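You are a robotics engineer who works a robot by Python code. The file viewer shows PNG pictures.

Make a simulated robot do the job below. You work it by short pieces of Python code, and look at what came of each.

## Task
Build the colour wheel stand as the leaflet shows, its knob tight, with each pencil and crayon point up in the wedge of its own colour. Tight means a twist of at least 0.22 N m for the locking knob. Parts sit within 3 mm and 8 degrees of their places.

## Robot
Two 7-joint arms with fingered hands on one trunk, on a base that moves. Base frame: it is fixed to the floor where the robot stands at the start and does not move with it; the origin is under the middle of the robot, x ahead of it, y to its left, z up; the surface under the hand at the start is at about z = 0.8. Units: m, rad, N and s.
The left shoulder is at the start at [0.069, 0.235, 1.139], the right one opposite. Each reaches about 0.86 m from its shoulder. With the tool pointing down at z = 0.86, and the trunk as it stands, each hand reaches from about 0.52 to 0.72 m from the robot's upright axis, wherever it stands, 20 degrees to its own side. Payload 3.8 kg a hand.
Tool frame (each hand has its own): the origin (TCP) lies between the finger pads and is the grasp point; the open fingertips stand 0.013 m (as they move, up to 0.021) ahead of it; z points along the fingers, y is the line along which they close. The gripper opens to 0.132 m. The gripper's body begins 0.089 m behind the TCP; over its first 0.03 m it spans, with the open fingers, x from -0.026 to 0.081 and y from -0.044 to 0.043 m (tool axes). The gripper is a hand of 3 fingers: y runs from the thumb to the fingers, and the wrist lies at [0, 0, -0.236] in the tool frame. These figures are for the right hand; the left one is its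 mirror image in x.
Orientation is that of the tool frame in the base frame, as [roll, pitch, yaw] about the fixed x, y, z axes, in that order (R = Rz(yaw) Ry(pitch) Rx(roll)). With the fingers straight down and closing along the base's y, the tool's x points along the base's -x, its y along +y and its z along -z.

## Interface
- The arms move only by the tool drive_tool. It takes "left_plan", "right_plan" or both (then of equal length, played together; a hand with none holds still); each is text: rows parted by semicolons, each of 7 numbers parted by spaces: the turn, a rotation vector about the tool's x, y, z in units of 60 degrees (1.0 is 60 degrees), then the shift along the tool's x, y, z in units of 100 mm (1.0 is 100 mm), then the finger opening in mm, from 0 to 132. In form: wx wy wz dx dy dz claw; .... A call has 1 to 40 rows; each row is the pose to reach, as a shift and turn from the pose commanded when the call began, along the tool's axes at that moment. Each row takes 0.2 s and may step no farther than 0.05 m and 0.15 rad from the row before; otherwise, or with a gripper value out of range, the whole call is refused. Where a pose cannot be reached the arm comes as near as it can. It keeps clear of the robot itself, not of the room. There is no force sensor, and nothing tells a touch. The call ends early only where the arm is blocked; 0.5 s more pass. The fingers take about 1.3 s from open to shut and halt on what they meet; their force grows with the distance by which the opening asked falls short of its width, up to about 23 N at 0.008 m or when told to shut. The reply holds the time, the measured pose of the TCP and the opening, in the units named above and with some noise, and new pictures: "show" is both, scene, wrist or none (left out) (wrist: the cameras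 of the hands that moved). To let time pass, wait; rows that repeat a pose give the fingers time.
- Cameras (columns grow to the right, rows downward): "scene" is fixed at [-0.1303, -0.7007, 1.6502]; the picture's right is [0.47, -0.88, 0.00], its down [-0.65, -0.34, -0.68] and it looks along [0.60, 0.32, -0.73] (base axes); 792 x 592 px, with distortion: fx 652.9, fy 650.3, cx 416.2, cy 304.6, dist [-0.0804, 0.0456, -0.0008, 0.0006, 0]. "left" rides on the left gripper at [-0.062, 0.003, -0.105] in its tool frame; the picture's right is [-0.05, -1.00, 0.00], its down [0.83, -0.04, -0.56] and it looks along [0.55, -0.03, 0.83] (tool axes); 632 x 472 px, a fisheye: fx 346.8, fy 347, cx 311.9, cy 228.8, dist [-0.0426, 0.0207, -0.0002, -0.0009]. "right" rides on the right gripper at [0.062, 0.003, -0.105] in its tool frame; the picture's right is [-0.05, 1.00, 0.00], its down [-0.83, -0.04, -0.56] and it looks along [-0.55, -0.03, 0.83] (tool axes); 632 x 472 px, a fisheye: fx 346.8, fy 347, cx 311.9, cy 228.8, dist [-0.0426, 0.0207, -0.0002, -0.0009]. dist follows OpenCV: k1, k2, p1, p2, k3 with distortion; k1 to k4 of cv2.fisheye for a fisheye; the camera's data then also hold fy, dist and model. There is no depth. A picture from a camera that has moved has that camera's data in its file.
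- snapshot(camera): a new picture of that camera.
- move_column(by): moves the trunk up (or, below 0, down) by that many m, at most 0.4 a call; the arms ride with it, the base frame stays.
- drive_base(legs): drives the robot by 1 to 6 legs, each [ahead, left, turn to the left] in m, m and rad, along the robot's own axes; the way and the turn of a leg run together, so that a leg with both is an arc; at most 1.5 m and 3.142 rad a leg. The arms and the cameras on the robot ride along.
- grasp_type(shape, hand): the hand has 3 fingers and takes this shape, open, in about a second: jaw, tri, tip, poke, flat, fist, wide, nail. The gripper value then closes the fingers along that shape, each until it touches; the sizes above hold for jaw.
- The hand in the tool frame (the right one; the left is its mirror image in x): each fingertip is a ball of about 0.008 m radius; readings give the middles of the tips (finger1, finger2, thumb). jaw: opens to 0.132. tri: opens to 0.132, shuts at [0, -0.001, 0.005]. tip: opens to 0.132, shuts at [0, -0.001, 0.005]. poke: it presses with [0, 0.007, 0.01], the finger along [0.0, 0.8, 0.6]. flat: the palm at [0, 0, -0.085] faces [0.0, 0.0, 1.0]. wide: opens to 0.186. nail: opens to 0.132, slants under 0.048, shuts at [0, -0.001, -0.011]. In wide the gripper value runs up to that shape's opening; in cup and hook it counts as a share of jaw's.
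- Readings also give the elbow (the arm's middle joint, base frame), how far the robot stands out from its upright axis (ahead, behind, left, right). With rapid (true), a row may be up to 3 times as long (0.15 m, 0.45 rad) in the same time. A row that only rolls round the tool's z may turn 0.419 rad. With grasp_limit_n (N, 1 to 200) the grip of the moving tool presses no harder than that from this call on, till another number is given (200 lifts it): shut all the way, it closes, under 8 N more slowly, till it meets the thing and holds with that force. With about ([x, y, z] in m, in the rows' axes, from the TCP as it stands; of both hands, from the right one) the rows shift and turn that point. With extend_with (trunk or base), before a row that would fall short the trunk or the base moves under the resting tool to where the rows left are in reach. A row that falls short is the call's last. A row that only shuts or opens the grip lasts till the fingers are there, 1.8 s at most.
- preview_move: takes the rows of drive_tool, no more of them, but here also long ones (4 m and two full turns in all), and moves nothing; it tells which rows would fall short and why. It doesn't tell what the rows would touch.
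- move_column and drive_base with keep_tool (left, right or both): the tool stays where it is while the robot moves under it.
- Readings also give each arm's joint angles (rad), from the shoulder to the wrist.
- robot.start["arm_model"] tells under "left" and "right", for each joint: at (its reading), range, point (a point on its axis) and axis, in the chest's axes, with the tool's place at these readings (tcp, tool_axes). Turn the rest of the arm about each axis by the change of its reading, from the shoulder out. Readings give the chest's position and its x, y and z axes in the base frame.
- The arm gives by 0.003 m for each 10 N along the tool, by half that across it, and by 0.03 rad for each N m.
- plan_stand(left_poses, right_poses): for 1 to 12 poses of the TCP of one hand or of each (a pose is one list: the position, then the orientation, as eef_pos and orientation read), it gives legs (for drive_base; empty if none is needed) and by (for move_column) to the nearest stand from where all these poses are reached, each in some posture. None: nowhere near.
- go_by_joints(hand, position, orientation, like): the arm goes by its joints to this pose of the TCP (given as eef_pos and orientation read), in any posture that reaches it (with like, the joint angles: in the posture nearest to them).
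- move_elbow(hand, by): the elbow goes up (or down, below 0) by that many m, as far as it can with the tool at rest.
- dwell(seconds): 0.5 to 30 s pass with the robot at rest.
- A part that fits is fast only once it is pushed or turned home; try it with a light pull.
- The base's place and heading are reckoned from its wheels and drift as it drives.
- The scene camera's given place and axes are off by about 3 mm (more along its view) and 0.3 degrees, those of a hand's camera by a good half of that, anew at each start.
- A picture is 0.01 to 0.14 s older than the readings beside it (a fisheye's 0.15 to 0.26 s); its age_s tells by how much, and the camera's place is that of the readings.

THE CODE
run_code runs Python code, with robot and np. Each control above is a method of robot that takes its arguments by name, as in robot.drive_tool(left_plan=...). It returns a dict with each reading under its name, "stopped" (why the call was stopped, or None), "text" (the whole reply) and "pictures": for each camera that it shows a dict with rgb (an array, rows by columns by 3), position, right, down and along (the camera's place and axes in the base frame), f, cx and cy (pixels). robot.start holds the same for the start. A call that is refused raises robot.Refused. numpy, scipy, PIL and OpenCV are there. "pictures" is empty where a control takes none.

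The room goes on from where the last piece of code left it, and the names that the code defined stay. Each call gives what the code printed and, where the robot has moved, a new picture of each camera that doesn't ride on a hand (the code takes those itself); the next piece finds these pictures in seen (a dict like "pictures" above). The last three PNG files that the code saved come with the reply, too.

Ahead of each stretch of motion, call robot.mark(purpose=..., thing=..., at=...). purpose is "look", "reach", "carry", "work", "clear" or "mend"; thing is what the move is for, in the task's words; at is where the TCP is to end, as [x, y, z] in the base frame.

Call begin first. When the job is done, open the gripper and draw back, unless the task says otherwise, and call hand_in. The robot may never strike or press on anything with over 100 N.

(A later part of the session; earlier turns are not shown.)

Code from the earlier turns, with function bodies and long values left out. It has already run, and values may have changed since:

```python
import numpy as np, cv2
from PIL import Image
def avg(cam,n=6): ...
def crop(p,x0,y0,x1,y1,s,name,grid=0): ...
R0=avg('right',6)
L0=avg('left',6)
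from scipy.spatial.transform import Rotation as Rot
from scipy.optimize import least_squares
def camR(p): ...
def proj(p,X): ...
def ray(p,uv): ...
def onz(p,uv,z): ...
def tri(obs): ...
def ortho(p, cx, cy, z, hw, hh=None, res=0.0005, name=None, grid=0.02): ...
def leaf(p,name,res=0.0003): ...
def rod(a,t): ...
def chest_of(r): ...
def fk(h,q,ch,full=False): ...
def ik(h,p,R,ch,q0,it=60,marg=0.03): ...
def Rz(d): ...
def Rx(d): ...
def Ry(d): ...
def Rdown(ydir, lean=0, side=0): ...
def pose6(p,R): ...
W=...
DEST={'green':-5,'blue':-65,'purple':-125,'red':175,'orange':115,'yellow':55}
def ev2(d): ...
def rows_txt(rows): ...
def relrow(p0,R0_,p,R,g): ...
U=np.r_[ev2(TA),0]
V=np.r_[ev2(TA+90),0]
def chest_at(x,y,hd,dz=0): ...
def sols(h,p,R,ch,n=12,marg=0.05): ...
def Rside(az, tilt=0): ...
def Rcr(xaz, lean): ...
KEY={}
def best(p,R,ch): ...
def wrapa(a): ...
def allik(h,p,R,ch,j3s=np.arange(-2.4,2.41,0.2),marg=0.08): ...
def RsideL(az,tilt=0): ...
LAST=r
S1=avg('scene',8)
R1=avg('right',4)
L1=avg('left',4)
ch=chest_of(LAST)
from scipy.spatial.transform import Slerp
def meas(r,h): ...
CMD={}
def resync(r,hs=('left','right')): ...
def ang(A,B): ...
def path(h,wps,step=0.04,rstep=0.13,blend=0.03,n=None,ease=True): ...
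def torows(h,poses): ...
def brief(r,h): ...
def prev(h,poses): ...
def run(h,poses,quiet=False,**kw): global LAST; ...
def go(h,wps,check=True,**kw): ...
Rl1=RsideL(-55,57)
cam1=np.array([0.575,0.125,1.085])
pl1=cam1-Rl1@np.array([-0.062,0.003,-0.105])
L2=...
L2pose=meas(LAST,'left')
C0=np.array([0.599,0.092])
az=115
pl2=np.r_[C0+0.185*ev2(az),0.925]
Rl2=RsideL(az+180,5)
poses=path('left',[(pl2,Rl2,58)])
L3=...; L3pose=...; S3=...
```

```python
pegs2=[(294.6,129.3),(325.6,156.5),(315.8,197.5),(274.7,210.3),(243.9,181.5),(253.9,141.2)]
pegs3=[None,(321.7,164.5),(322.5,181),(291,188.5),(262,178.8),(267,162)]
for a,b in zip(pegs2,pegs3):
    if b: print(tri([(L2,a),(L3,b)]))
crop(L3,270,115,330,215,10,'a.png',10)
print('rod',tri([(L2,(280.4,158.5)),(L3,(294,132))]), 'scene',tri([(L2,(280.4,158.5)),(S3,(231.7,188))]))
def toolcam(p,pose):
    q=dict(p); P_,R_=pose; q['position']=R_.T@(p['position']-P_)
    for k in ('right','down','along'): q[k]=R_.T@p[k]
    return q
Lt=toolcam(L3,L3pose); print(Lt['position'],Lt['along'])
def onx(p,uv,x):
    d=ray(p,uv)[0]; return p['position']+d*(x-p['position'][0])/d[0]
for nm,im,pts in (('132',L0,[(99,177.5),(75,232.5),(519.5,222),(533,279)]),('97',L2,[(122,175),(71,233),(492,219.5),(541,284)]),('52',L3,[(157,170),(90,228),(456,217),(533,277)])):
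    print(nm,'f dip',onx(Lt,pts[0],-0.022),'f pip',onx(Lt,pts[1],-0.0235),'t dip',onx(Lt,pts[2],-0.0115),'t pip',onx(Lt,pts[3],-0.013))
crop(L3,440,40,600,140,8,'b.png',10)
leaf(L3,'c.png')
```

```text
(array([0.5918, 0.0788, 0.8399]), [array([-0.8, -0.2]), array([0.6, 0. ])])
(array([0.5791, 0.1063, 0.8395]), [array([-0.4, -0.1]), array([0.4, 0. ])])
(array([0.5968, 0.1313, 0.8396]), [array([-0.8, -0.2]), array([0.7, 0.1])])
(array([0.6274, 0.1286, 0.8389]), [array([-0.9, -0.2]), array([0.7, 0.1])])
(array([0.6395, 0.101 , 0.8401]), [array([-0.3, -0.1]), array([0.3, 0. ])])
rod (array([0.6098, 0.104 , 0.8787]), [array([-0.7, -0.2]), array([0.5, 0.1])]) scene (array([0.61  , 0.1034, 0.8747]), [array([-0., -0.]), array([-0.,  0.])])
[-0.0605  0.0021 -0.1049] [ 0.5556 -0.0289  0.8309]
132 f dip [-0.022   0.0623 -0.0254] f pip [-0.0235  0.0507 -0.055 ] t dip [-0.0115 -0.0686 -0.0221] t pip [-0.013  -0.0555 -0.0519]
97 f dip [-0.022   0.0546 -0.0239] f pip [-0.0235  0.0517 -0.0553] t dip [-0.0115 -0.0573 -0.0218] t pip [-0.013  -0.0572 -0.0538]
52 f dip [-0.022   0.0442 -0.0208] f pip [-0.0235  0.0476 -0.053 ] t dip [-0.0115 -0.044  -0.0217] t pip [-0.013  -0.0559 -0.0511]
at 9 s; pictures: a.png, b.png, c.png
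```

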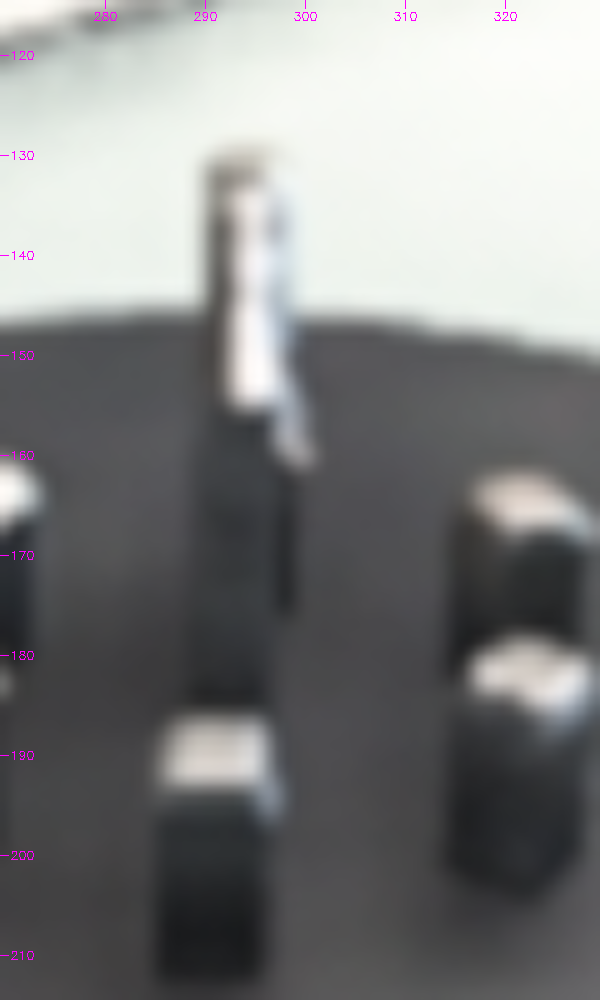

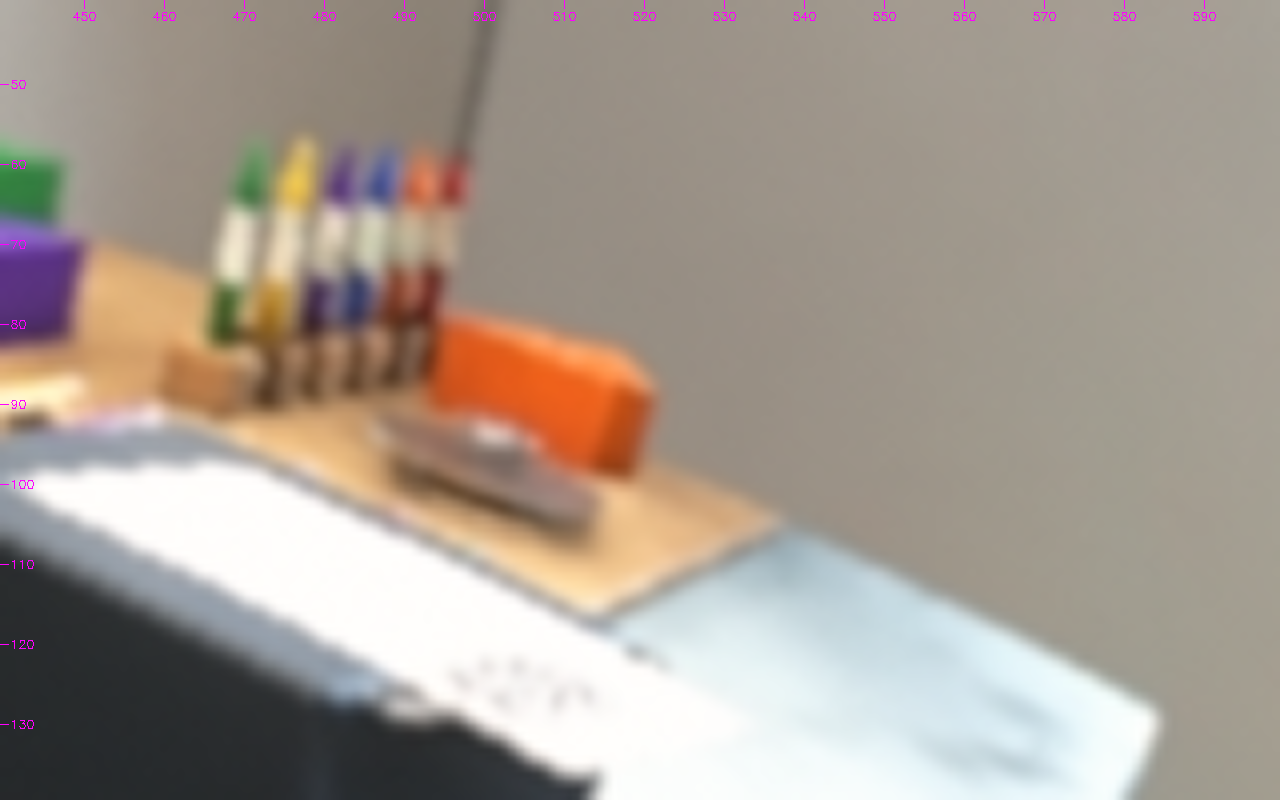

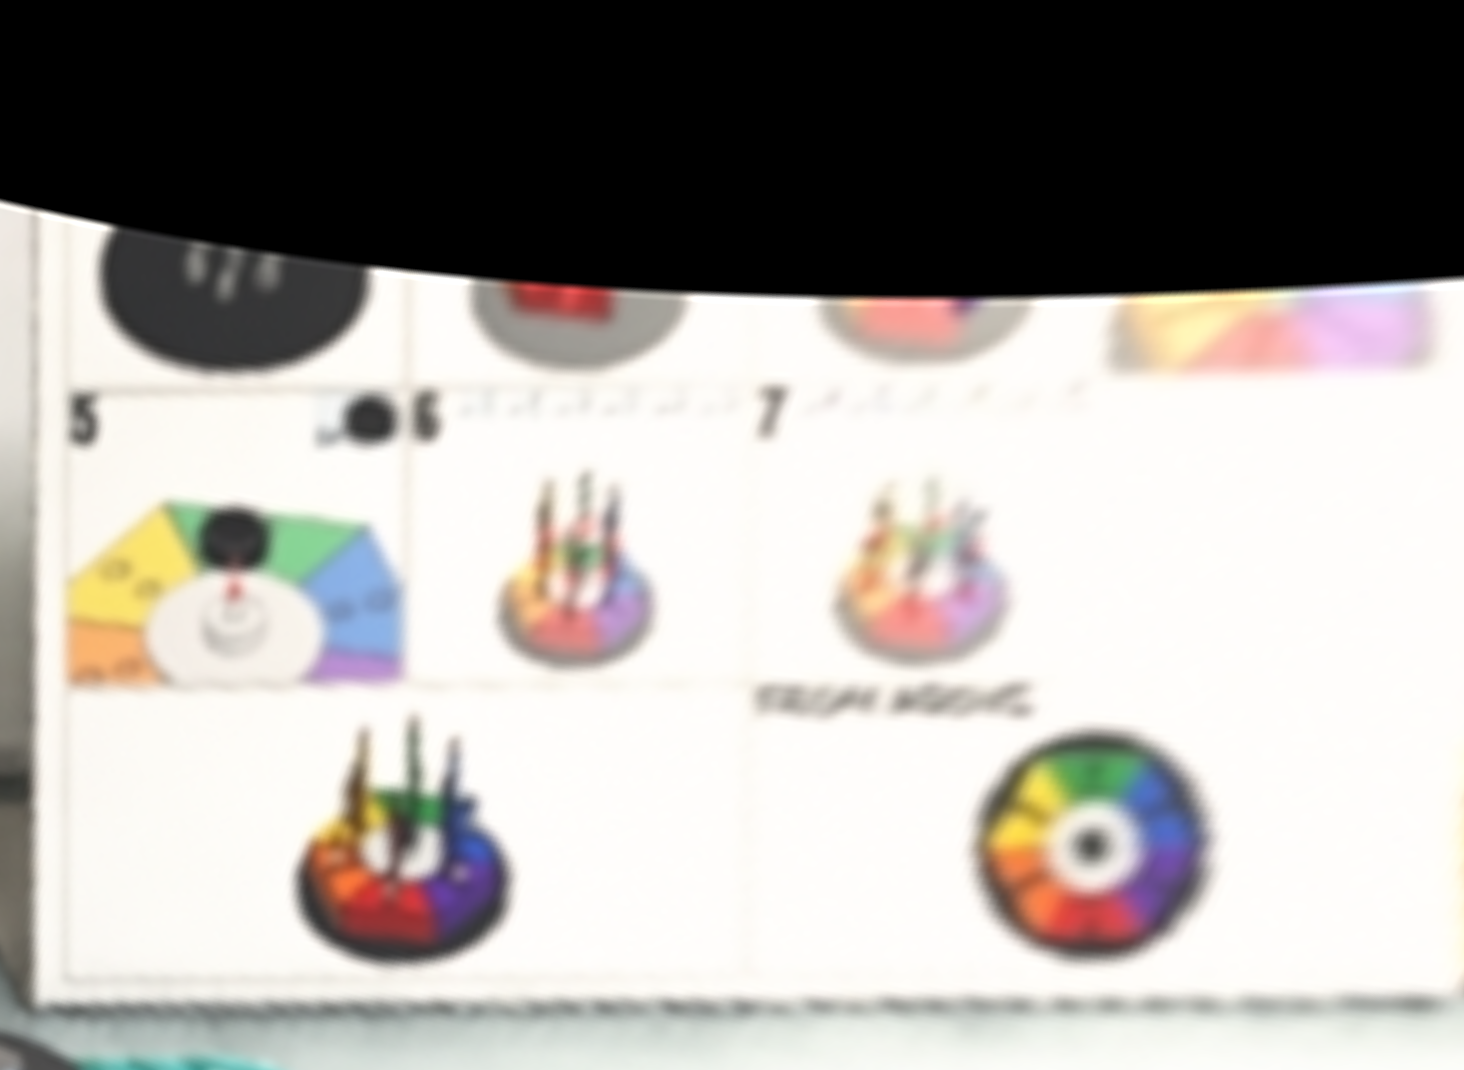

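```python
C0=np.array([0.6094,0.1038])
print('peg foot',onx(L3,(290.5,212),0.5968-0.0017))
d=ray(L3,(290.5,212.3))[0]; n=np.r_[ev2(115),0]; t=((np.r_[C0,0]+n*0.035-L3['position'])@n)/(d@n); print('peg foot',L3['position']+t*d)
for uv in ((292,265.5),(292,277.5)):
    d=ray(L3,uv)[0]; t=((np.r_[C0,0]+n*0.097-L3['position'])@n)/(d@n); print('rim',L3['position']+t*d)
rim=onz(L2,[(290,59.5),(409,178),(290,299.3),(175,140)],0.817); print(np.linalg.norm(rim[:,:2]-C0,axis=1))
pg=onz(L2,pegs2,0.8396); C0=pg[:,:2].mean(0); print(C0,np.linalg.norm(pg[:,:2]-C0,axis=1),np.degrees(np.arctan2(*(pg[:,:2]-C0).T[::-1])))
def Rw(out,lean=12,side=0): return Rdown(out+180,-lean,side)
for sh in (0,0.05,0.07):
    xy=np.array([0.0721,0.0192])+sh*V[:2]; ch=chest_at(xy[0],xy[1],7.85); print('shift',sh)
    for c,(x,y,a) in W.items():
        d=C0+0.047*ev2(DEST[c]); o=[]
        for p,R in (([x,y,0.838],Rw(a)),([d[0],d[1],0.865],Rw(DEST[c]))):
            s=[q for q in allik('right',p,R,ch,j3s=[-1.6],marg=-0.3) if q[5]>0]; o.append(s[0].round(2) if s else None)
        print(c.ljust(7),*o)
ch=chest_at(0.0721+.023,0.0192+.055,7.85)
q0=np.array(LAST['right_joint angles'])
pA=np.array([0.60,-0.42,1.0]); q1=[q for q in allik('right',pA,Rw(158),ch,j3s=[-1.6]) if q[5]>0][0]; print(q1)
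for s in np.linspace(0,1,9):
    p,R,pts,_=fk('right',q0+(q1-q0)*s,ch,True); print(p.round(3),R[:,2].round(2),'wrist',pts[5].round(2),'elbow',pts[3].round(2))
```

```text
peg foot [0.5951 0.1359 0.8187]
peg foot [0.5951 0.1358 0.8183]
rim [0.5649 0.1901 0.8153]
rim [0.5648 0.19   0.8025]
[0.0992 0.0987 0.0982 0.0975]
[0.609  0.1035] [0.0301 0.0306 0.0303 0.0304 0.0304 0.0306] [ -65.6659 -125.2123  174.8527  114.748    54.5829   -4.9511]
shift 0
yellow  [ 1.61  1.5  -1.6   1.28 -1.42  1.04 -2.48] None
red     [ 1.59  1.71 -1.6   1.73 -1.59  1.   -2.2 ] [ 2.01  0.57 -1.6   1.64 -1.66  1.31 -1.4 ]
blue    [ 1.44  1.67 -1.6   1.1  -1.17  0.97 -2.94] [ 1.93  0.72 -1.6   1.31 -1.21  1.2   2.19]
purple  [ 1.38  1.95 -1.6   1.6  -1.32  0.84 -2.69] [ 1.95  0.81 -1.6   1.73 -1.57  1.1  -2.61]
green   None [ 1.95  0.29 -1.6   0.56 -1.14  1.55  0.87]
orange  [ 0.78  2.09 -1.6   1.3  -0.48  1.06  0.07] [ 2.03  0.28 -1.6   1.09 -1.47  1.5  -0.65]
shift 0.05
yellow  [ 1.56  1.58 -1.6   1.25 -1.37  1.01 -2.6 ] [ 1.99  0.35 -1.6   0.9  -1.3   1.58  0.12]
red     [ 1.53  1.8  -1.6   1.71 -1.53  0.95 -2.33] [ 1.99  0.71 -1.6   1.85 -1.7   1.32 -1.33]
blue    [ 1.38  1.68 -1.6   0.96 -1.04  0.98 -3.12] [ 1.91  0.88 -1.6   1.51 -1.25  1.17  2.22]
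purple  [ 1.3   1.97 -1.6   1.49 -1.17  0.8  -2.9 ] [ 1.92  0.96 -1.6   1.91 -1.62  1.09 -2.58]
green   None [ 1.94  0.55 -1.6   0.99 -1.16  1.47  1.02]
orange  [ 0.64  2.   -1.6   1.05 -0.32  1.16 -0.12] [ 2.02  0.46 -1.6   1.39 -1.5   1.48 -0.53]
shift 0.07
yellow  [ 1.54  1.6  -1.6   1.24 -1.34  1.   -2.66] [ 1.98  0.43 -1.6   1.05 -1.31  1.56  0.17]
red     [ 1.51  1.83 -1.6   1.69 -1.5   0.93 -2.39] [ 1.98  0.77 -1.6   1.92 -1.72  1.32 -1.31]
blue    [ 1.35  1.67 -1.6   0.89 -0.98  0.99  3.08] [ 1.9   0.94 -1.6   1.58 -1.26  1.16  2.23]
purple  [ 1.26  1.98 -1.6   1.44 -1.09  0.79 -2.99] [ 1.91  1.02 -1.6   1.97 -1.63  1.09 -2.58]
green   None [ 1.93  0.63 -1.6   1.11 -1.17  1.45  1.05]
orange  [ 0.58  1.94 -1.6   0.93 -0.26  1.22 -0.19] [ 2.01  0.52 -1.6   1.49 -1.51  1.48 -0.49]
[ 1.9612  1.9954 -1.6     1.7242 -1.4224  1.3913 -2.4757]
[ 0.398 -0.244  1.1  ] [ 0. -0. -1.] wrist [ 0.4  -0.24  1.34] elbow [ 0.25 -0.46  1.19]
[ 0.433 -0.235  1.09 ] [-0.    0.04 -1.  ] wrist [ 0.43 -0.24  1.33] elbow [ 0.27 -0.46  1.2 ]
[ 0.468 -0.233  1.08 ] [ 0.01  0.05 -1.  ] wrist [ 0.47 -0.25  1.32] elbow [ 0.28 -0.45  1.21]
[ 0.502 -0.241  1.07 ] [ 0.03  0.05 -1.  ] wrist [ 0.49 -0.25  1.31] elbow [ 0.29 -0.45  1.21]
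[ 0.534 -0.26   1.06 ] [ 0.07  0.04 -1.  ] wrist [ 0.52 -0.27  1.3 ] elbow [ 0.29 -0.45  1.22]
[ 0.562 -0.289  1.05 ] [ 0.11  0.02 -0.99] wrist [ 0.54 -0.29  1.28] elbow [ 0.29 -0.45  1.23]
[ 0.583 -0.328  1.038] [ 0.14 -0.01 -0.99] wrist [ 0.55 -0.33  1.27] elbow [ 0.28 -0.45  1.23]
[ 0.596 -0.373  1.022] [ 0.17 -0.04 -0.98] wrist [ 0.55 -0.36  1.25] elbow [ 0.27 -0.45  1.23]
[ 0.6  -0.42  1.  ] [ 0.19 -0.08 -0.98] wrist [ 0.55 -0.4   1.23] elbow [ 0.26 -0.45  1.23]
at 9 s; pictures: none, as the robot has not moved
```

```python
def drive(dv,du=0.0,turn=0.0,**kw):
    global LAST
    hd=LAST['robot x, y, heading'][2]; d=dv*V+du*U; l=Rz(-np.degrees(hd+turn/2))@d
    r=robot.drive_base(legs=[[float(l[0]),float(l[1]),float(turn)]],**kw); LAST=r; resync(r)
    print('base',r['robot x, y, heading'],'stopped',r['stopped']); return r
def byjoints(h,p,R,like):
    global LAST
    r=robot.go_by_joints(hand=h,position=[float(x) for x in p],orientation=pose6(p,R)[3:],like=[float(x) for x in like]); LAST=r
    CMD[h]=(np.array(p,float),R,CMD[h][2]); brief(r,h); print(r['stopped']); return r
def mark(purpose,thing,at): robot.mark(purpose=purpose,thing=thing,at=[round(float(x),4) for x in at])
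mark('reach','yellow wedge',[0.70,-0.44,0.84])
drive(0.045,-0.003)
ch=chest_of(LAST); pA=np.array([0.62,-0.43,0.98])
q1=[q for q in allik('right',pA,Rw(158),ch,j3s=[-1.6]) if q[5]>0][0]; print(q1)
byjoints('right',pA,Rw(158),q1)
R4=avg('right',5); R4pose=meas(LAST,'right'); S4=avg('scene',4); print(LAST['right_fingertips'])
crop(R4,0,0,632,472,2,'a.png',40)
```

```text
base [0.0854, 0.0588, 0.144] stopped None
[ 1.8968  1.9116 -1.6     1.6327 -1.4181  1.3269 -2.4913]
right t=16.9 pos [ 0.6214 -0.4289  0.9804] err mm [1.4 1.1 0.4] rot err deg [-0.09  0.09 -0.05] w 0.1322 q [ 1.35  1.9  -1.04  1.62 -1.4   1.34 -2.48] elbow [ 0.28 -0.46  1.22] chest z 1.1272
None
[[0.012, 0.0742, 0.0039], [-0.0121, 0.0739, 0.0048], [-0.0003, -0.0746, 0.0041]]
at 17 s; pictures: scene, a.png
```

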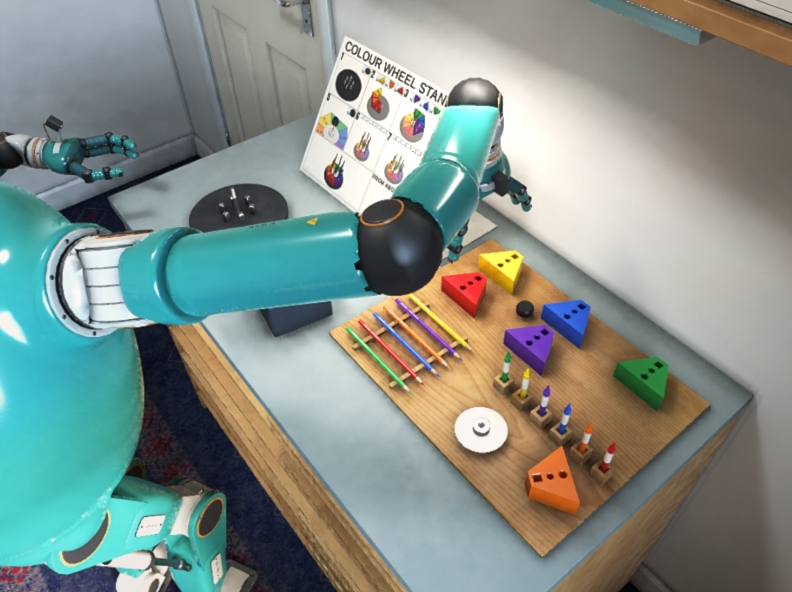

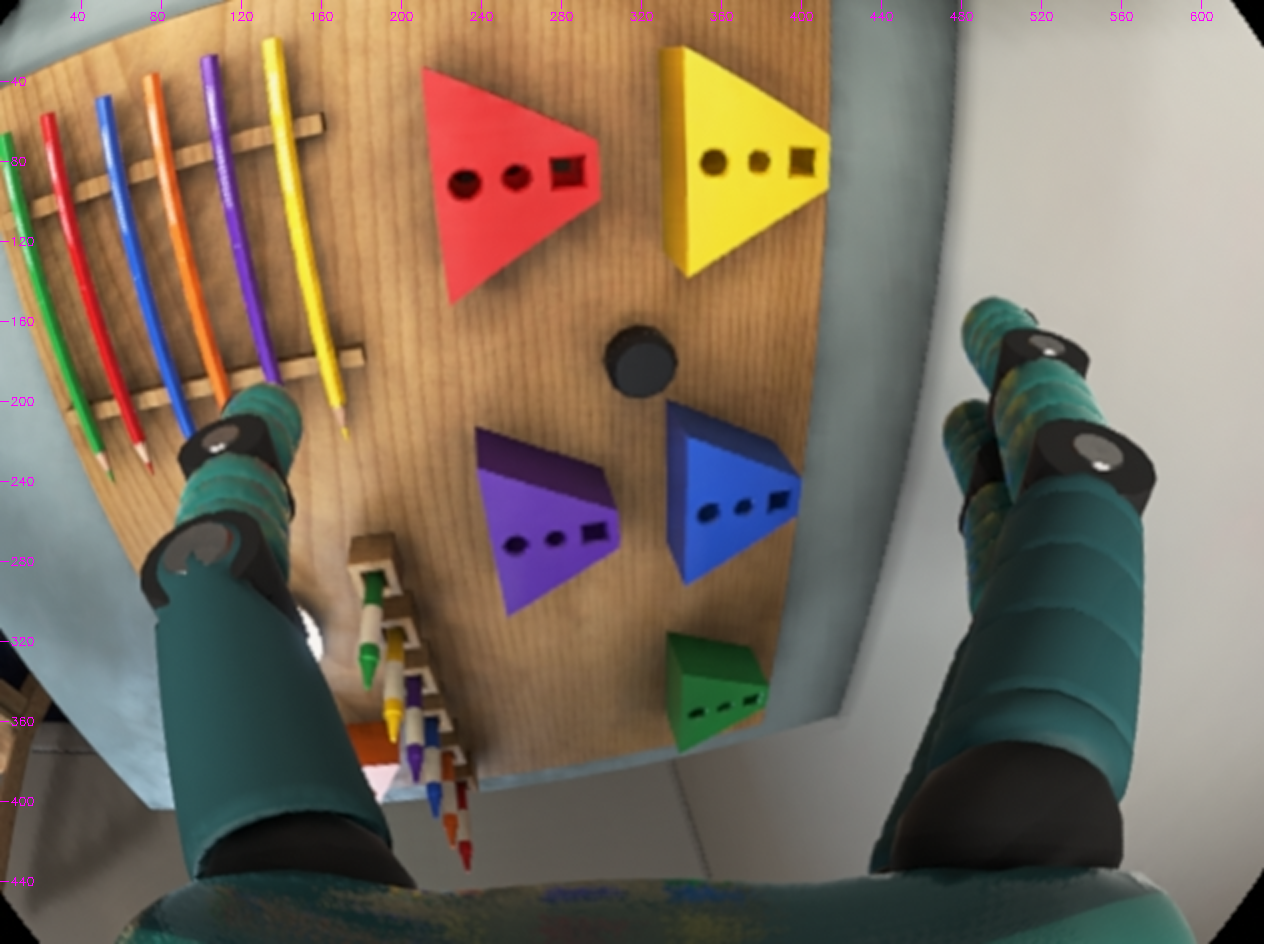

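```python
from scipy.ndimage import map_coordinates
def seg(a,b,n,m=0.08):
    a=np.array(a,float);b=np.array(b,float);t=np.linspace(m,1-m,n)[:,None]; d=(b-a)/np.linalg.norm(b-a)
    return a+(b-a)*t,np.tile(d,(n,1))
def circ(c,r,n,a0=0,a1=360):
    t=np.radians(np.linspace(a0,a1,n,endpoint=False)); return np.array(c)+r*np.c_[np.cos(t),np.sin(t),0*t],np.c_[-np.sin(t),np.cos(t),0*t]
def cat(L): return np.vstack([l[0] for l in L]),np.vstack([l[1] for l in L])
def finger_caps(tips):
    # rough capsule model in the right tool frame: list of (a,b,r)
    C=[]
    for t in tips[:2]:
        y=t[1]; dip=[t[0],np.interp(y,[0.008,0.034,0.056,0.074],[0.026,0.0442,0.0546,0.0623]),np.interp(y,[0.008,0.034,0.074],[-0.015,-0.021,-0.025])]
        pip=[t[0],np.interp(y,[0.008,0.034,0.056],[0.038,0.0476,0.0515]),-0.053]
        C+=[(t,dip,0.0085),(dip,pip,0.0115),(pip,[t[0],0.032,-0.095],0.013)]
    t=tips[2]; y=-t[1]; dip=[0,-np.interp(y,[0.009,0.035,0.057,0.075],[0.025,0.044,0.0573,0.0686]),-0.021]; pip=[0,-np.interp(y,[0.009,0.035],[0.046,0.056]),-0.052]
    C+=[(t,dip,0.0095),(dip,pip,0.013),(pip,[0,-0.032,-0.095],0.0145)]
    return C
def occluded(p,X,marg=0.002):
    if 'caps' not in p: return np.zeros(len(X),bool)
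    o=p['position']; d=X-o; L=np.linalg.norm(d,axis=1); d=d/L[:,None]; oc=np.zeros(len(X),bool)
    for a,b,r in p['caps']:
        for t in np.linspace(0,1,8):
            c=a+(b-a)*t-o; s=np.clip(d@c,0,L); oc|=np.linalg.norm(d*s[:,None]-c,axis=1)<r+marg
    return oc
def shot(cam,n=4):
    p=avg(cam,n)
    if cam!='scene':
        # camera place, averaged over the readings
        tips=LAST[cam+'_fingertips']; P_,R_=meas(LAST,cam); p['tips']=tips
        ps=[robot.snapshot(camera=cam)['pictures'][cam] for i in range(6)]
        for k in ('position','right','down','along'): p[k]=np.mean([x[k] for x in ps],0)
        p['tool']=(P_,R_); p['caps']=[(P_+R_@np.array(a),P_+R_@np.array(b),r) for a,b,r in finger_caps(tips)]
    return p
def find_edges(p,X,T,w):
    if 'fl' not in p: p['fl']=cv2.GaussianBlur(p['rgb'].astype(np.float32),(0,0),0.6)
    uv=proj(p,X); t=proj(p,X+T*1e-4)-uv; t/=np.linalg.norm(t,axis=1,keepdims=True)+1e-12; n=np.c_[-t[:,1],t[:,0]]
    s=np.arange(-w-1,w+1.01,0.25); prof=0
    for o in (-1,0,1):
        q=uv[:,None]+n[:,None]*s[None,:,None]+o*t[:,None]
        prof=prof+np.stack([map_coordinates(p['fl'][...,c],[q[...,1],q[...,0]],order=1,mode='nearest') for c in range(3)],-1)/3
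    g=np.linalg.norm(prof[:,4:]-prof[:,:-4],axis=2); sc=s[2:-2]
    k=np.argmax(g*np.exp(-0.5*(sc/(1.2*w))**2),axis=1); gm=g[np.arange(len(g)),k]
    off=np.zeros(len(g))
    for i in range(len(g)):
        a=max(0,k[i]-5); b=min(len(sc),k[i]+6); ww=np.maximum(g[i,a:b]-0.6*gm[i],0); off[i]=(ww@sc[a:b])/max(ww.sum(),1e-9)
    H,W_=p['rgb'].shape[:2]
    ok=(gm>5)&(k>0)&(k<len(sc)-1)&(uv[:,0]>3)&(uv[:,0]<W_-4)&(uv[:,1]>3)&(uv[:,1]<H-4)&~occluded(p,X)
    return uv+n*off[:,None],n,ok
def fit(model,x0,views,ws=(8,5,3,2,2),prior=None,verbose=True):
    """model(x,p,x_ref)->(X,T); x_ref fixes which edges are used"""
    x=np.array(x0,float)
    for w in ws:
        xr=x.copy(); D=[find_edges(p,*model(x,p,xr),w) for p in views]
        def res(x):
            r=[(((proj(p,model(x,p,xr)[0])-e)*n).sum(1))[ok] for p,(e,n,ok) in zip(views,D)]
            return np.concatenate(r)
        def res2(x):
            r=res(x); c=max(0.4,w/6); r=np.sign(r)*c*np.sqrt(np.log1p((r/c)**2))
            return r if prior is None else np.r_[r,prior(x)]
        s=least_squares(res2,x,diff_step=None,x_scale='jac',max_nfev=25); x=s.x
    r=res(x)
    if verbose: print('  fit n=%d med|r|=%.2f px, >1px: %d'%(len(r),np.median(abs(r)),(abs(r)>1).sum()))
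    return x
def overlay(p,X,name,s=4,pad=25,extra=None,box=None):
    uv=proj(p,X); H,W_=p['rgb'].shape[:2]
    x0,y0=np.maximum(uv.min(0).astype(int)-pad,0); x1,y1=np.minimum(uv.max(0).astype(int)+pad,[W_,H])
    if box: x0,y0,x1,y1=box
    im=cv2.resize(p['rgb'][y0:y1,x0:x1],None,fx=s,fy=s,interpolation=cv2.INTER_CUBIC); oc=occluded(p,X)
    for q,o in zip(uv,oc):
        if not o: cv2.circle(im,(int((q[0]-x0+.5)*s),int((q[1]-y0+.5)*s)),1,(0,255,255),-1)
    if extra is not None:
        for q in proj(p,extra): cv2.circle(im,(int((q[0]-x0+.5)*s),int((q[1]-y0+.5)*s)),1,(255,0,255),-1)
    if name: Image.fromarray(im).save(name)
    return im
# wedge frame: origin = centre of square hole on the top face, x outward, z up (mm)
WS=np.array([12.2,45.9,10.5,44.0,40,5.5,18.2,4.4,36.2,5.3]) # to inner, to outer, half inner, half outer, H, half square, pencil x, r, crayon x, r
def wedge_local(S,camloc,sides=True,holes=True):
    a,b,wi,wo,H,sq,x1,r1,x2,r2=S; c=[(-a,-wi),(b,-wo),(b,wo),(-a,wi)]; L=[]; vis=[]
    for i in range(4):
        p,q=np.array(c[i]),np.array(c[(i+1)%4]); L.append(seg([*p,0],[*q,0],8 if i==3 else 20))
        nrm=np.array([q[1]-p[1],p[0]-q[0]]); nrm/=np.linalg.norm(nrm); v=camloc-np.r_[(p+q)/2,-20]; vis.append(nrm@v[:2]/np.linalg.norm(v)>0.12)
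    if sides:
        for i in range(4):
            if vis[i]: L.append(seg([*c[i],-H],[*c[(i+1)%4],-H],6 if i==3 else 16))
            if vis[i] or vis[i-1]: L.append(seg([*c[i],0],[*c[i],-H],8))
    if holes:
        s=[(-sq,-sq),(sq,-sq),(sq,sq),(-sq,sq)]
        L+=[seg([*s[i],0],[*s[(i+1)%4],0],4,0.25) for i in range(4)]+[circ([x1,0,0],r1,12),circ([x2,0,0],r2,12)]
    return cat(L)
def wpose(x): return np.array(x[:3])/1000,Rz(x[3])@(Ry(x[4])@Rx(x[5]) if len(x)>4 else np.eye(3))
def wmodel(x,p,xr,S=None,**kw):
    t,R=wpose(x); tr,Rr=wpose(xr); X,T=wedge_local(WS if S is None else S,Rr.T@(p['position']-tr)*1000,**kw); return t+X@R.T/1000,T@R.T
R4=shot('right',5)
print([robot.snapshot(camera='right')['pictures']['right']['position'] for i in range(3)])
x0=[]
for sq,cr in (((283,85.5),(231.5,91.5)),((400,80),(356,80)),((296.5,265),(257,271.5)),((388.5,249.5),(353.5,255.5))):
    a=onz(R4,sq,0.845); b=onz(R4,cr,0.845); print(a,np.linalg.norm(b-a)); x0+=[a[0]*1000,a[1]*1000,np.degrees(np.arctan2(b[1]-a[1],b[0]-a[0]))]
def m4(x,p,xr): return cat([wmodel([x[3*i],x[3*i+1],845,x[3*i+2]],p,[xr[3*i],xr[3*i+1],845,xr[3*i+2]],S=x[12:]) for i in range(4)])
x=fit(m4,np.r_[x0,WS],[R4],ws=(4,3,2,2),prior=lambda x:[(x[12]-12.2)*0.01]); print(x[:12].reshape(4,3),x[12:])
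overlay(R4,m4(x,R4,x)[0],'a.png',4,10);
```

```text
[array([ 0.6256, -0.3644,  1.0817]), array([ 0.6256, -0.3644,  1.0817]), array([ 0.6256, -0.3644,  1.0817])]
[ 0.6365 -0.4122  0.845 ] 0.03525894541075268
[ 0.717  -0.4457  0.845 ] 0.03489946688108032
[ 0.5762 -0.5559  0.845 ] 0.03556602701216217
[ 0.657  -0.5901  0.845 ] 0.03485161937375319
  fit n=548 med|r|=0.14 px, >1px: 7
[[ 636.4613 -412.5396  157.327 ]
 [ 717.662  -446.3681  157.472 ]
 [ 575.7353 -557.1952  157.3822]
 [ 657.0835 -591.0452  157.2292]] [11.1513 45.7327 10.7804 43.552  34.5031  5.4745 17.8541  4.3304 35.2957  5.1627]
at 17 s; pictures: a.png
```

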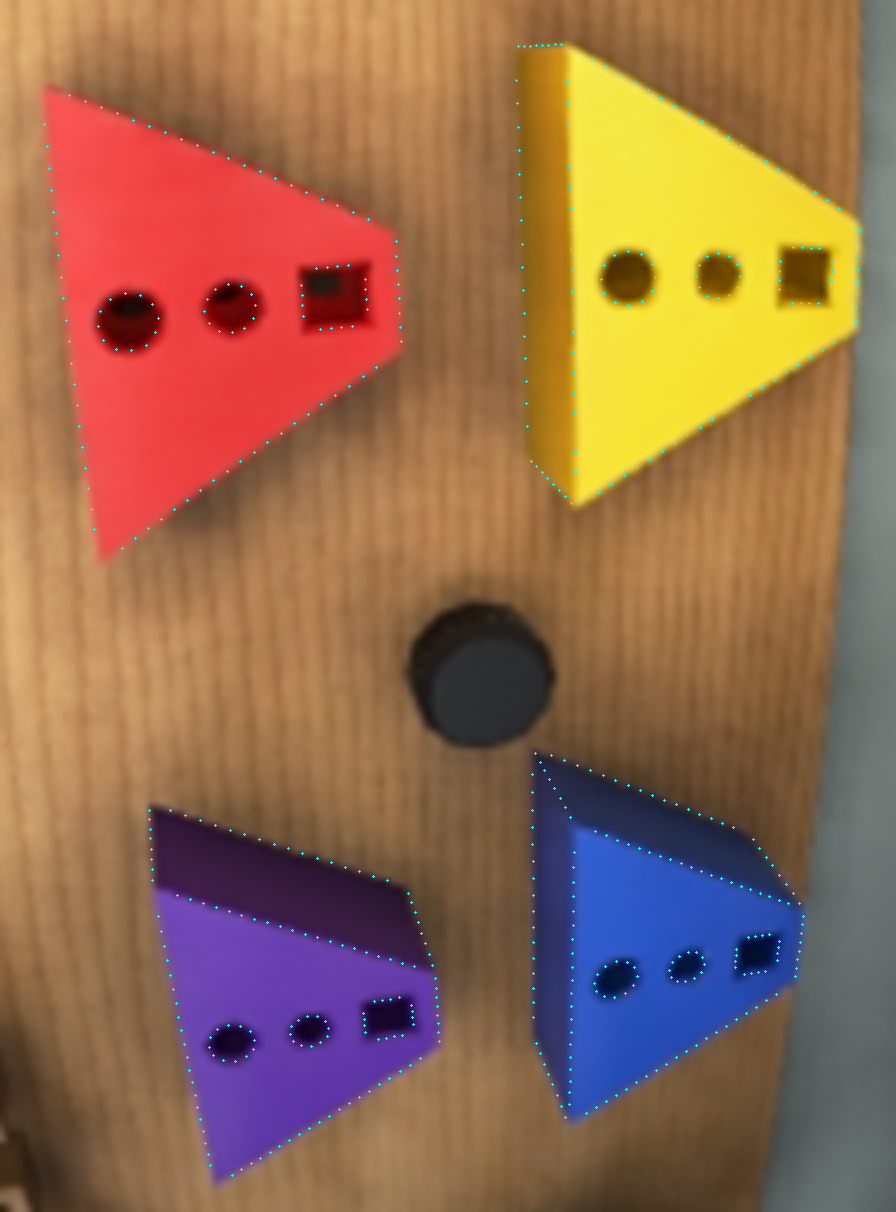

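```python
for p,pose in ((R0,meas(robot.start,'right')),(R4,R4pose),(L0,meas(robot.start,'left')),(L2,L2pose),(L3,L3pose)):
    t=toolcam(p,pose); print(t['position'],t['right'],t['down'],t['along'])
print(CMD['right'][0],R4pose[0])
r=robot.snapshot(camera='right'); print(r.keys())
r=robot.preview_move(right_plan='0 0 0 0 0 0 132'); print(r['text'])
t=toolcam(R0,meas(robot.start,'right')); t['rgb']=R4['rgb']
def sphere_sil(p,c,r,n=40):
    d=c-p['position']; L=np.linalg.norm(d); d=d/L; a=np.cross(d,[0.3,0.5,0.8]); a/=np.linalg.norm(a); b=np.cross(d,a); t=np.linspace(0,2*np.pi,n,endpoint=False)[:,None]
    rr=r*np.sqrt(1-(r/L)**2); return c-d*r*r/L+rr*(a*np.cos(t)+b*np.sin(t)),-a*np.sin(t)+b*np.cos(t)
tips=np.array(LAST['right_fingertips'])
X=np.vstack([sphere_sil(t,tips[i],r)[0] for i,r in enumerate((0.008,0.008,0.009))])
a=overlay(t,X,None,7,box=(95,180,165,250)); b=overlay(t,X,None,7,box=(460,140,540,245))
im=np.zeros((735,1050,3),np.uint8); im[:490,:490]=a; im[:,490:]=b; Image.fromarray(im).save('a.png')
```

```text
[ 0.0634  0.002  -0.1052] [-0.0507  0.9987 -0.0016] [-0.83   -0.043  -0.5561] [-0.5555 -0.0269  0.8311]
[ 0.0612  0.0011 -0.1034] [-0.0512  0.9987 -0.0008] [-0.8314 -0.0431 -0.5539] [-0.5532 -0.0277  0.8325]
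[-0.0611  0.0036 -0.1055] [-0.0531 -0.9985  0.0004] [ 0.8303 -0.0443 -0.5556] [ 0.555  -0.0292  0.8314]
[-0.0607  0.0027 -0.1046] [-0.0521 -0.9987 -0.    ] [ 0.8309 -0.0433 -0.5548] [ 0.554  -0.0289  0.8321]
[-0.0605  0.0021 -0.1049] [-0.0531 -0.9986  0.0007] [ 0.8297 -0.0446 -0.5564] [ 0.5556 -0.0289  0.8309]
[ 0.62 -0.43  0.98] [ 0.6214 -0.4289  0.9804]
dict_keys(['stopped', 'text', 'taken', 'pictures'])
every row is in reach
right fingertips at the last pose, as now bent (base frame): [[0.693, -0.446, 0.99], [0.684, -0.469, 0.99], [0.553, -0.403, 0.96]]
at 17 s; pictures: scene, a.png
```

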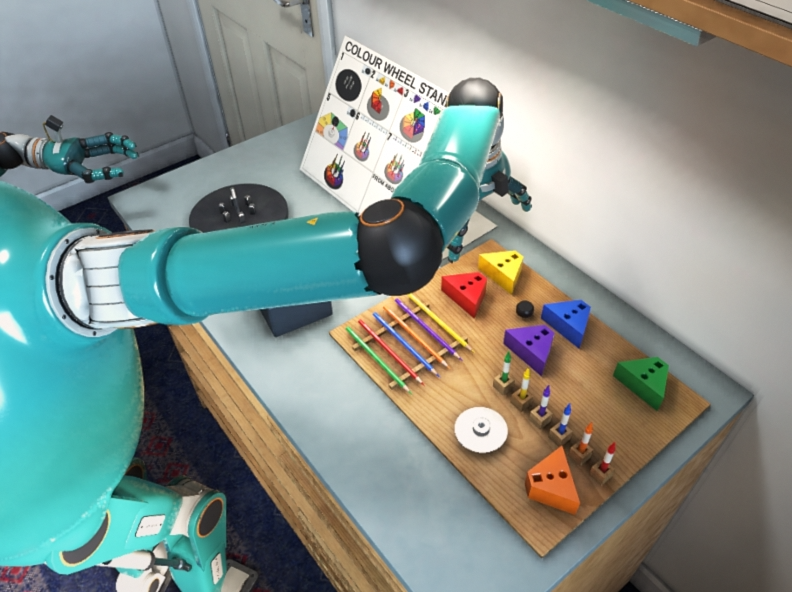

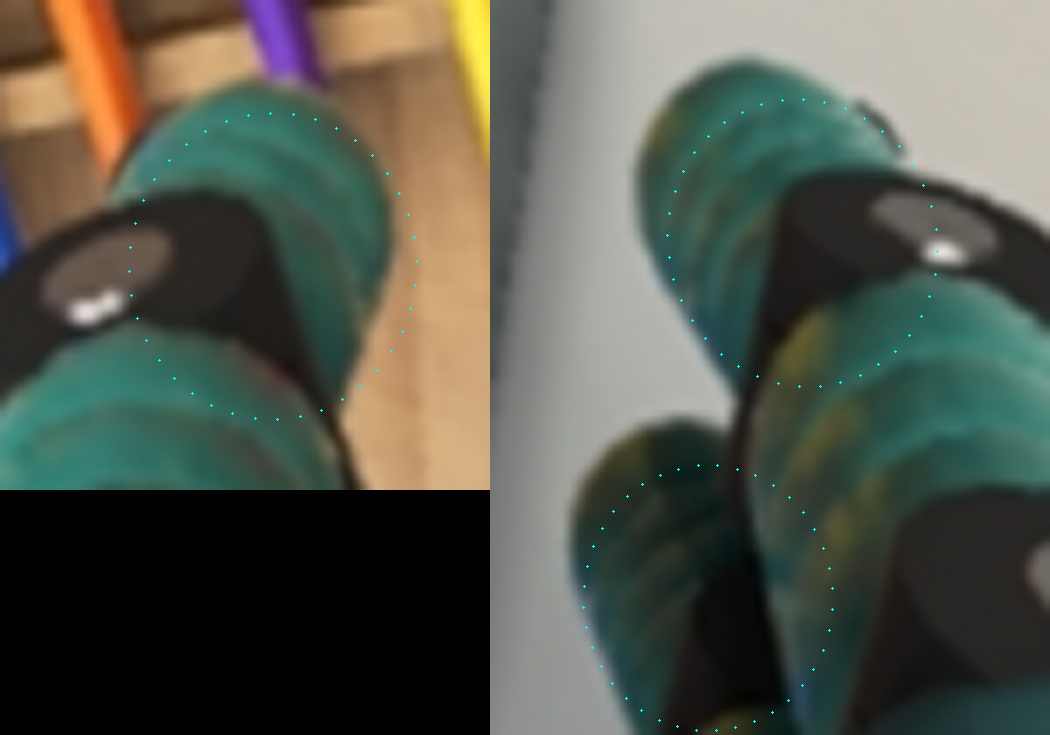

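```python
WS=x[12:]*1.008; WS[4]=35
WP={c:np.array([x[3*i],x[3*i+1],843,x[3*i+2]]) for i,c in enumerate(['red','yellow','purple','blue'])}
LEAN=8
def wgrasp(wp,df=6.0,lean=None):
    lean=LEAN if lean is None else lean
    t,Rwd=wpose(wp); R=Rwd@Rw(0,lean)
    xf=-WS[0]-7.9; xt=WS[1]+9; mid=np.array([(xf+xt)/2,0,-df-(xt-xf)/2*np.tan(np.radians(lean))])/1000
    return t+Rwd@mid+R@np.array([0,0.0006,-0.0043]),R
pg,Rg=wgrasp(WP['yellow']); print(pg)
mark('reach','yellow wedge',pg)
go('right',[(pg+[-0.01,0.004,0.07],Rg,90),(pg+[0,0,0.035],Rg,82)])
R5=shot('right',5); print(R5['tips'])
x5=fit(wmodel,WP['yellow'],[R5]); print(x5,WP['yellow'])
overlay(R5,wmodel(x5,R5,x5)[0],'a.png',2,box=(0,0,632,472));
```

```text
[ 0.7011 -0.4395  0.8361]
right t=18.4 pos [ 0.6998 -0.4387  0.8702] err mm [-1.3  0.8 -0.9] rot err deg [ 0.08 -0.1  -0.03] w 0.0895 q [ 1.31  1.52 -1.08  1.16 -1.5   1.31 -2.63] elbow [ 0.37 -0.43  1.14] chest z 1.1273
   !! ["right joints allow a turn about the tool's z of: [5.585, -0.349]"]
[[0.0125, 0.0509, 0.0048], [-0.012, 0.0508, 0.0049], [0.0, -0.052, 0.0038]]
  fit n=140 med|r|=0.24 px, >1px: 25
[ 718.591  -448.7101  844.277   156.8333] [ 717.662  -446.3681  843.      157.472 ]
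at 18 s; pictures: scene, a.png
```

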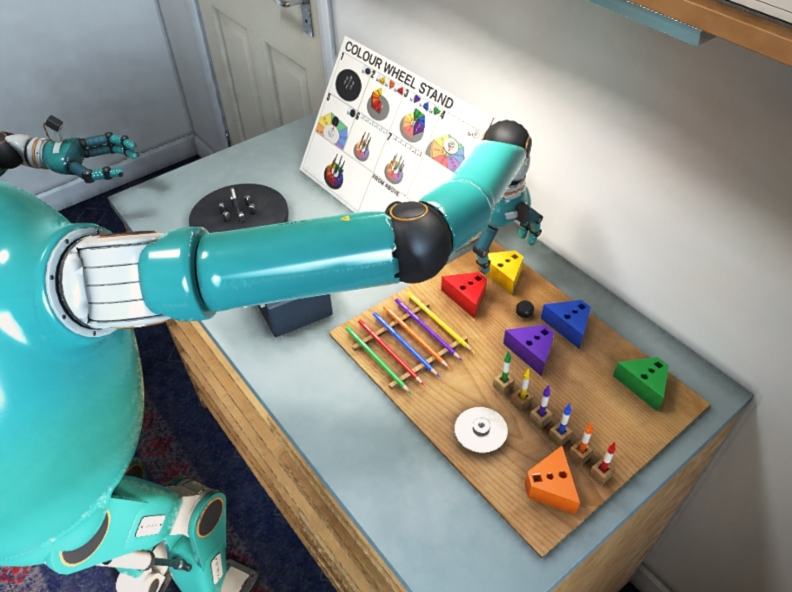

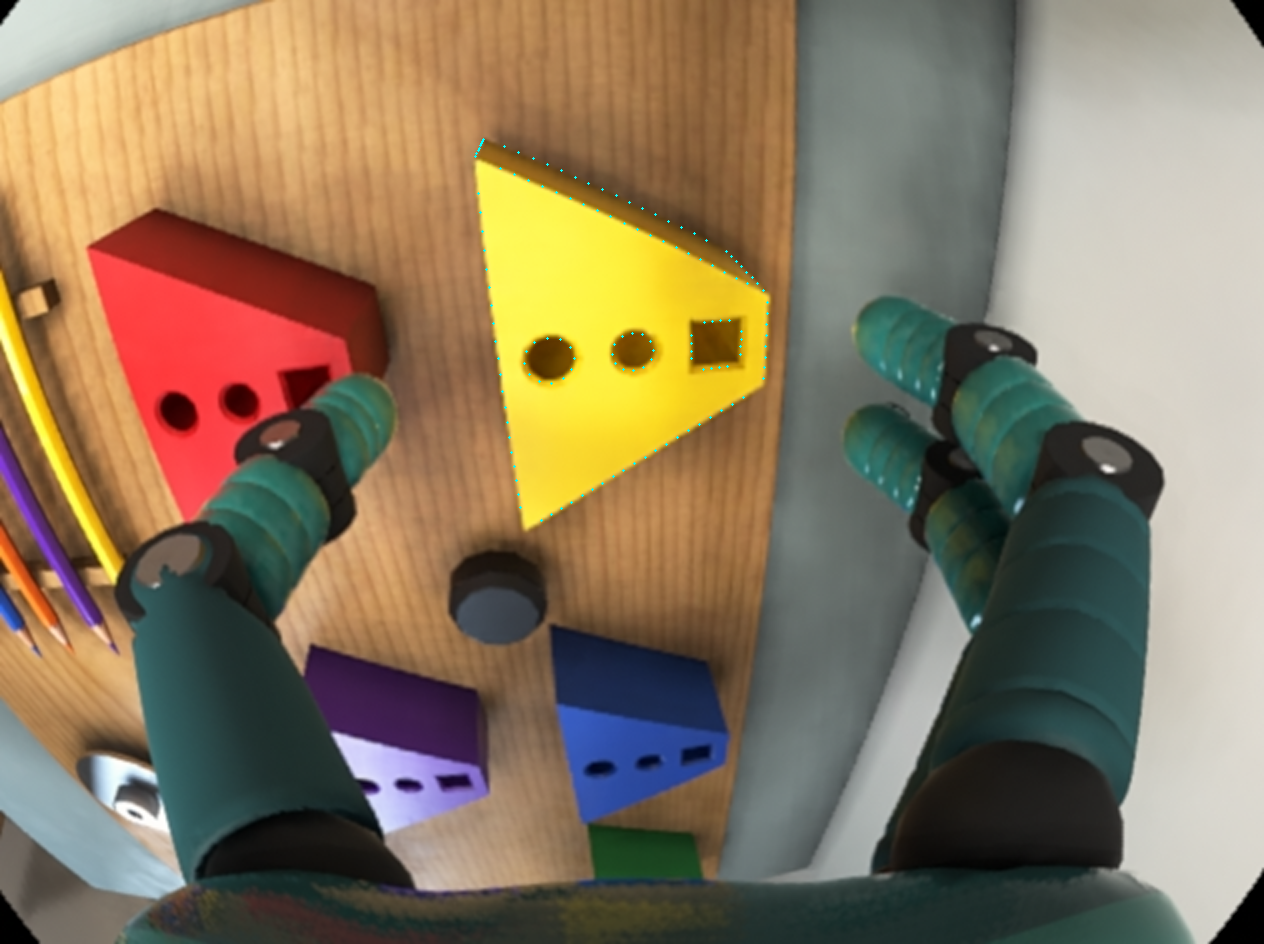

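```python
# nominal mounts from the samples so far
def mean_mount(L):
    ts=[toolcam(p,pose) for p,pose in L]; return Rot.from_matrix([camR(t) for t in ts]).mean().as_matrix(),np.mean([t['position'] for t in ts],0)
MR,mr=mean_mount([(R0,meas(robot.start,'right')),(R4,R4['tool']),(R5,R5['tool'])]); print(mr)
ML,ml=mean_mount([(L0,meas(robot.start,'left')),(L2,L2pose),(L3,L3pose)]); print(ml)
NOM={'right':(MR,np.array([0.062,0.0028,-0.1049])),'left':(ML,np.array([-0.0617,0.0028,-0.105]))}
def tool_from_cam(p,h):
    M,m=NOM[h]; R=camR(p)@M.T; return p['position']-R@m,R
print(tool_from_cam(R5,'right')[0]-CMD['right'][0],tool_from_cam(R4,'right')[0]-pA)
def mkcam(p,Rc,pos):
    q=dict(p); q['position']=pos; q['right'],q['down'],q['along']=Rc.T; return q
def tipviews(p,h='right'):
    q=mkcam(p,*NOM[h]); q.pop('caps',None); return q
def tipmodel(x,p,xr):
    L=[]
    for i,t in enumerate(p['tips']):
        t=np.array(t); t[0]=[0.012,-0.012,0][i]; t[2]=[0.0048,0.0048,0.004][i]
        if i<2: t[1]=(p['tips'][0][1]+p['tips'][1][1])/2
        X,T=sphere_sil(p,t+x[:3]/1000,x[3 if i<2 else 4]/1000,60); X0,_=sphere_sil(p,t,0.008,60)
        d=proj(p,X0)-proj(p,t); back=proj(p,np.array(finger_caps(p['tips'])[3*i][1]))-proj(p,t)
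        k=(d@back)/np.linalg.norm(d,axis=1)/np.linalg.norm(back)<-0.15
        L.append((X[k],T[k]))
    return cat(L)
tv=[tipviews(R4),tipviews(R5)]
xt=fit(tipmodel,[1.5,-1,0,8,9],tv,ws=(6,4,3,2)); print(xt)
for v in tv: print(fit(tipmodel,xt,[v],ws=(3,2),prior=lambda x:(x[3:]-xt[3:])*10))
a=overlay(tv[1],tipmodel(xt,tv[1],xt)[0],None,6,box=(140,175,210,245)); b=overlay(tv[1],tipmodel(xt,tv[1],xt)[0],None,6,box=(410,140,490,245))
im=np.zeros((630,900,3),np.uint8); im[:420,:420]=a; im[:,420:]=b; Image.fromarray(im).save('a.png')
def m4(x,p,xr):
    L=[wmodel([x[3*i],x[3*i+1],x[12],x[3*i+2]],p,[xr[3*i],xr[3*i+1],xr[12],xr[3*i+2]],S=np.r_[x[13:18],WS[5:]],holes=False) for i in range(4)]
    X,T=cat(L)
    if p is R5: X=X+x[18:21]/1000
    return X,T
x=fit(m4,np.r_[x[:12],844,WS[:5],0,0,0],[R4,R5],ws=(4,3,2,2),prior=lambda x:np.r_[(x[13]-11.3)*3,x[18:21]*2]); print(x[:12].reshape(4,3),x[12:])
overlay(R5,m4(x,R5,x)[0],'b.png',3,10);
```

```text
[ 0.0614  0.0014 -0.1049]
[-0.0608  0.0028 -0.105 ]
[-0.0041 -0.0007 -0.0001] [-0.0001  0.001  -0.0015]
  fit n=162 med|r|=0.42 px, >1px: 37
[ 0.6866 -0.8349  3.6566  6.6955  7.647 ]
  fit n=80 med|r|=0.48 px, >1px: 19
[ 0.6327 -0.8704  3.8863  6.6908  7.657 ]
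  fit n=83 med|r|=0.45 px, >1px: 13
[ 0.8294 -0.9201  3.2628  6.6962  7.6388]
  fit n=724 med|r|=0.21 px, >1px: 32
[[ 636.4076 -412.594   156.9283]
 [ 717.6218 -447.1084  156.7984]
 [ 575.156  -557.2352  157.2827]
 [ 656.4791 -591.3273  157.2814]] [844.7952  11.2999  45.3761  10.9655  43.5696  34.9103   0.4907  -0.9166   0.4974]
at 18 s; pictures: a.png, b.png
```

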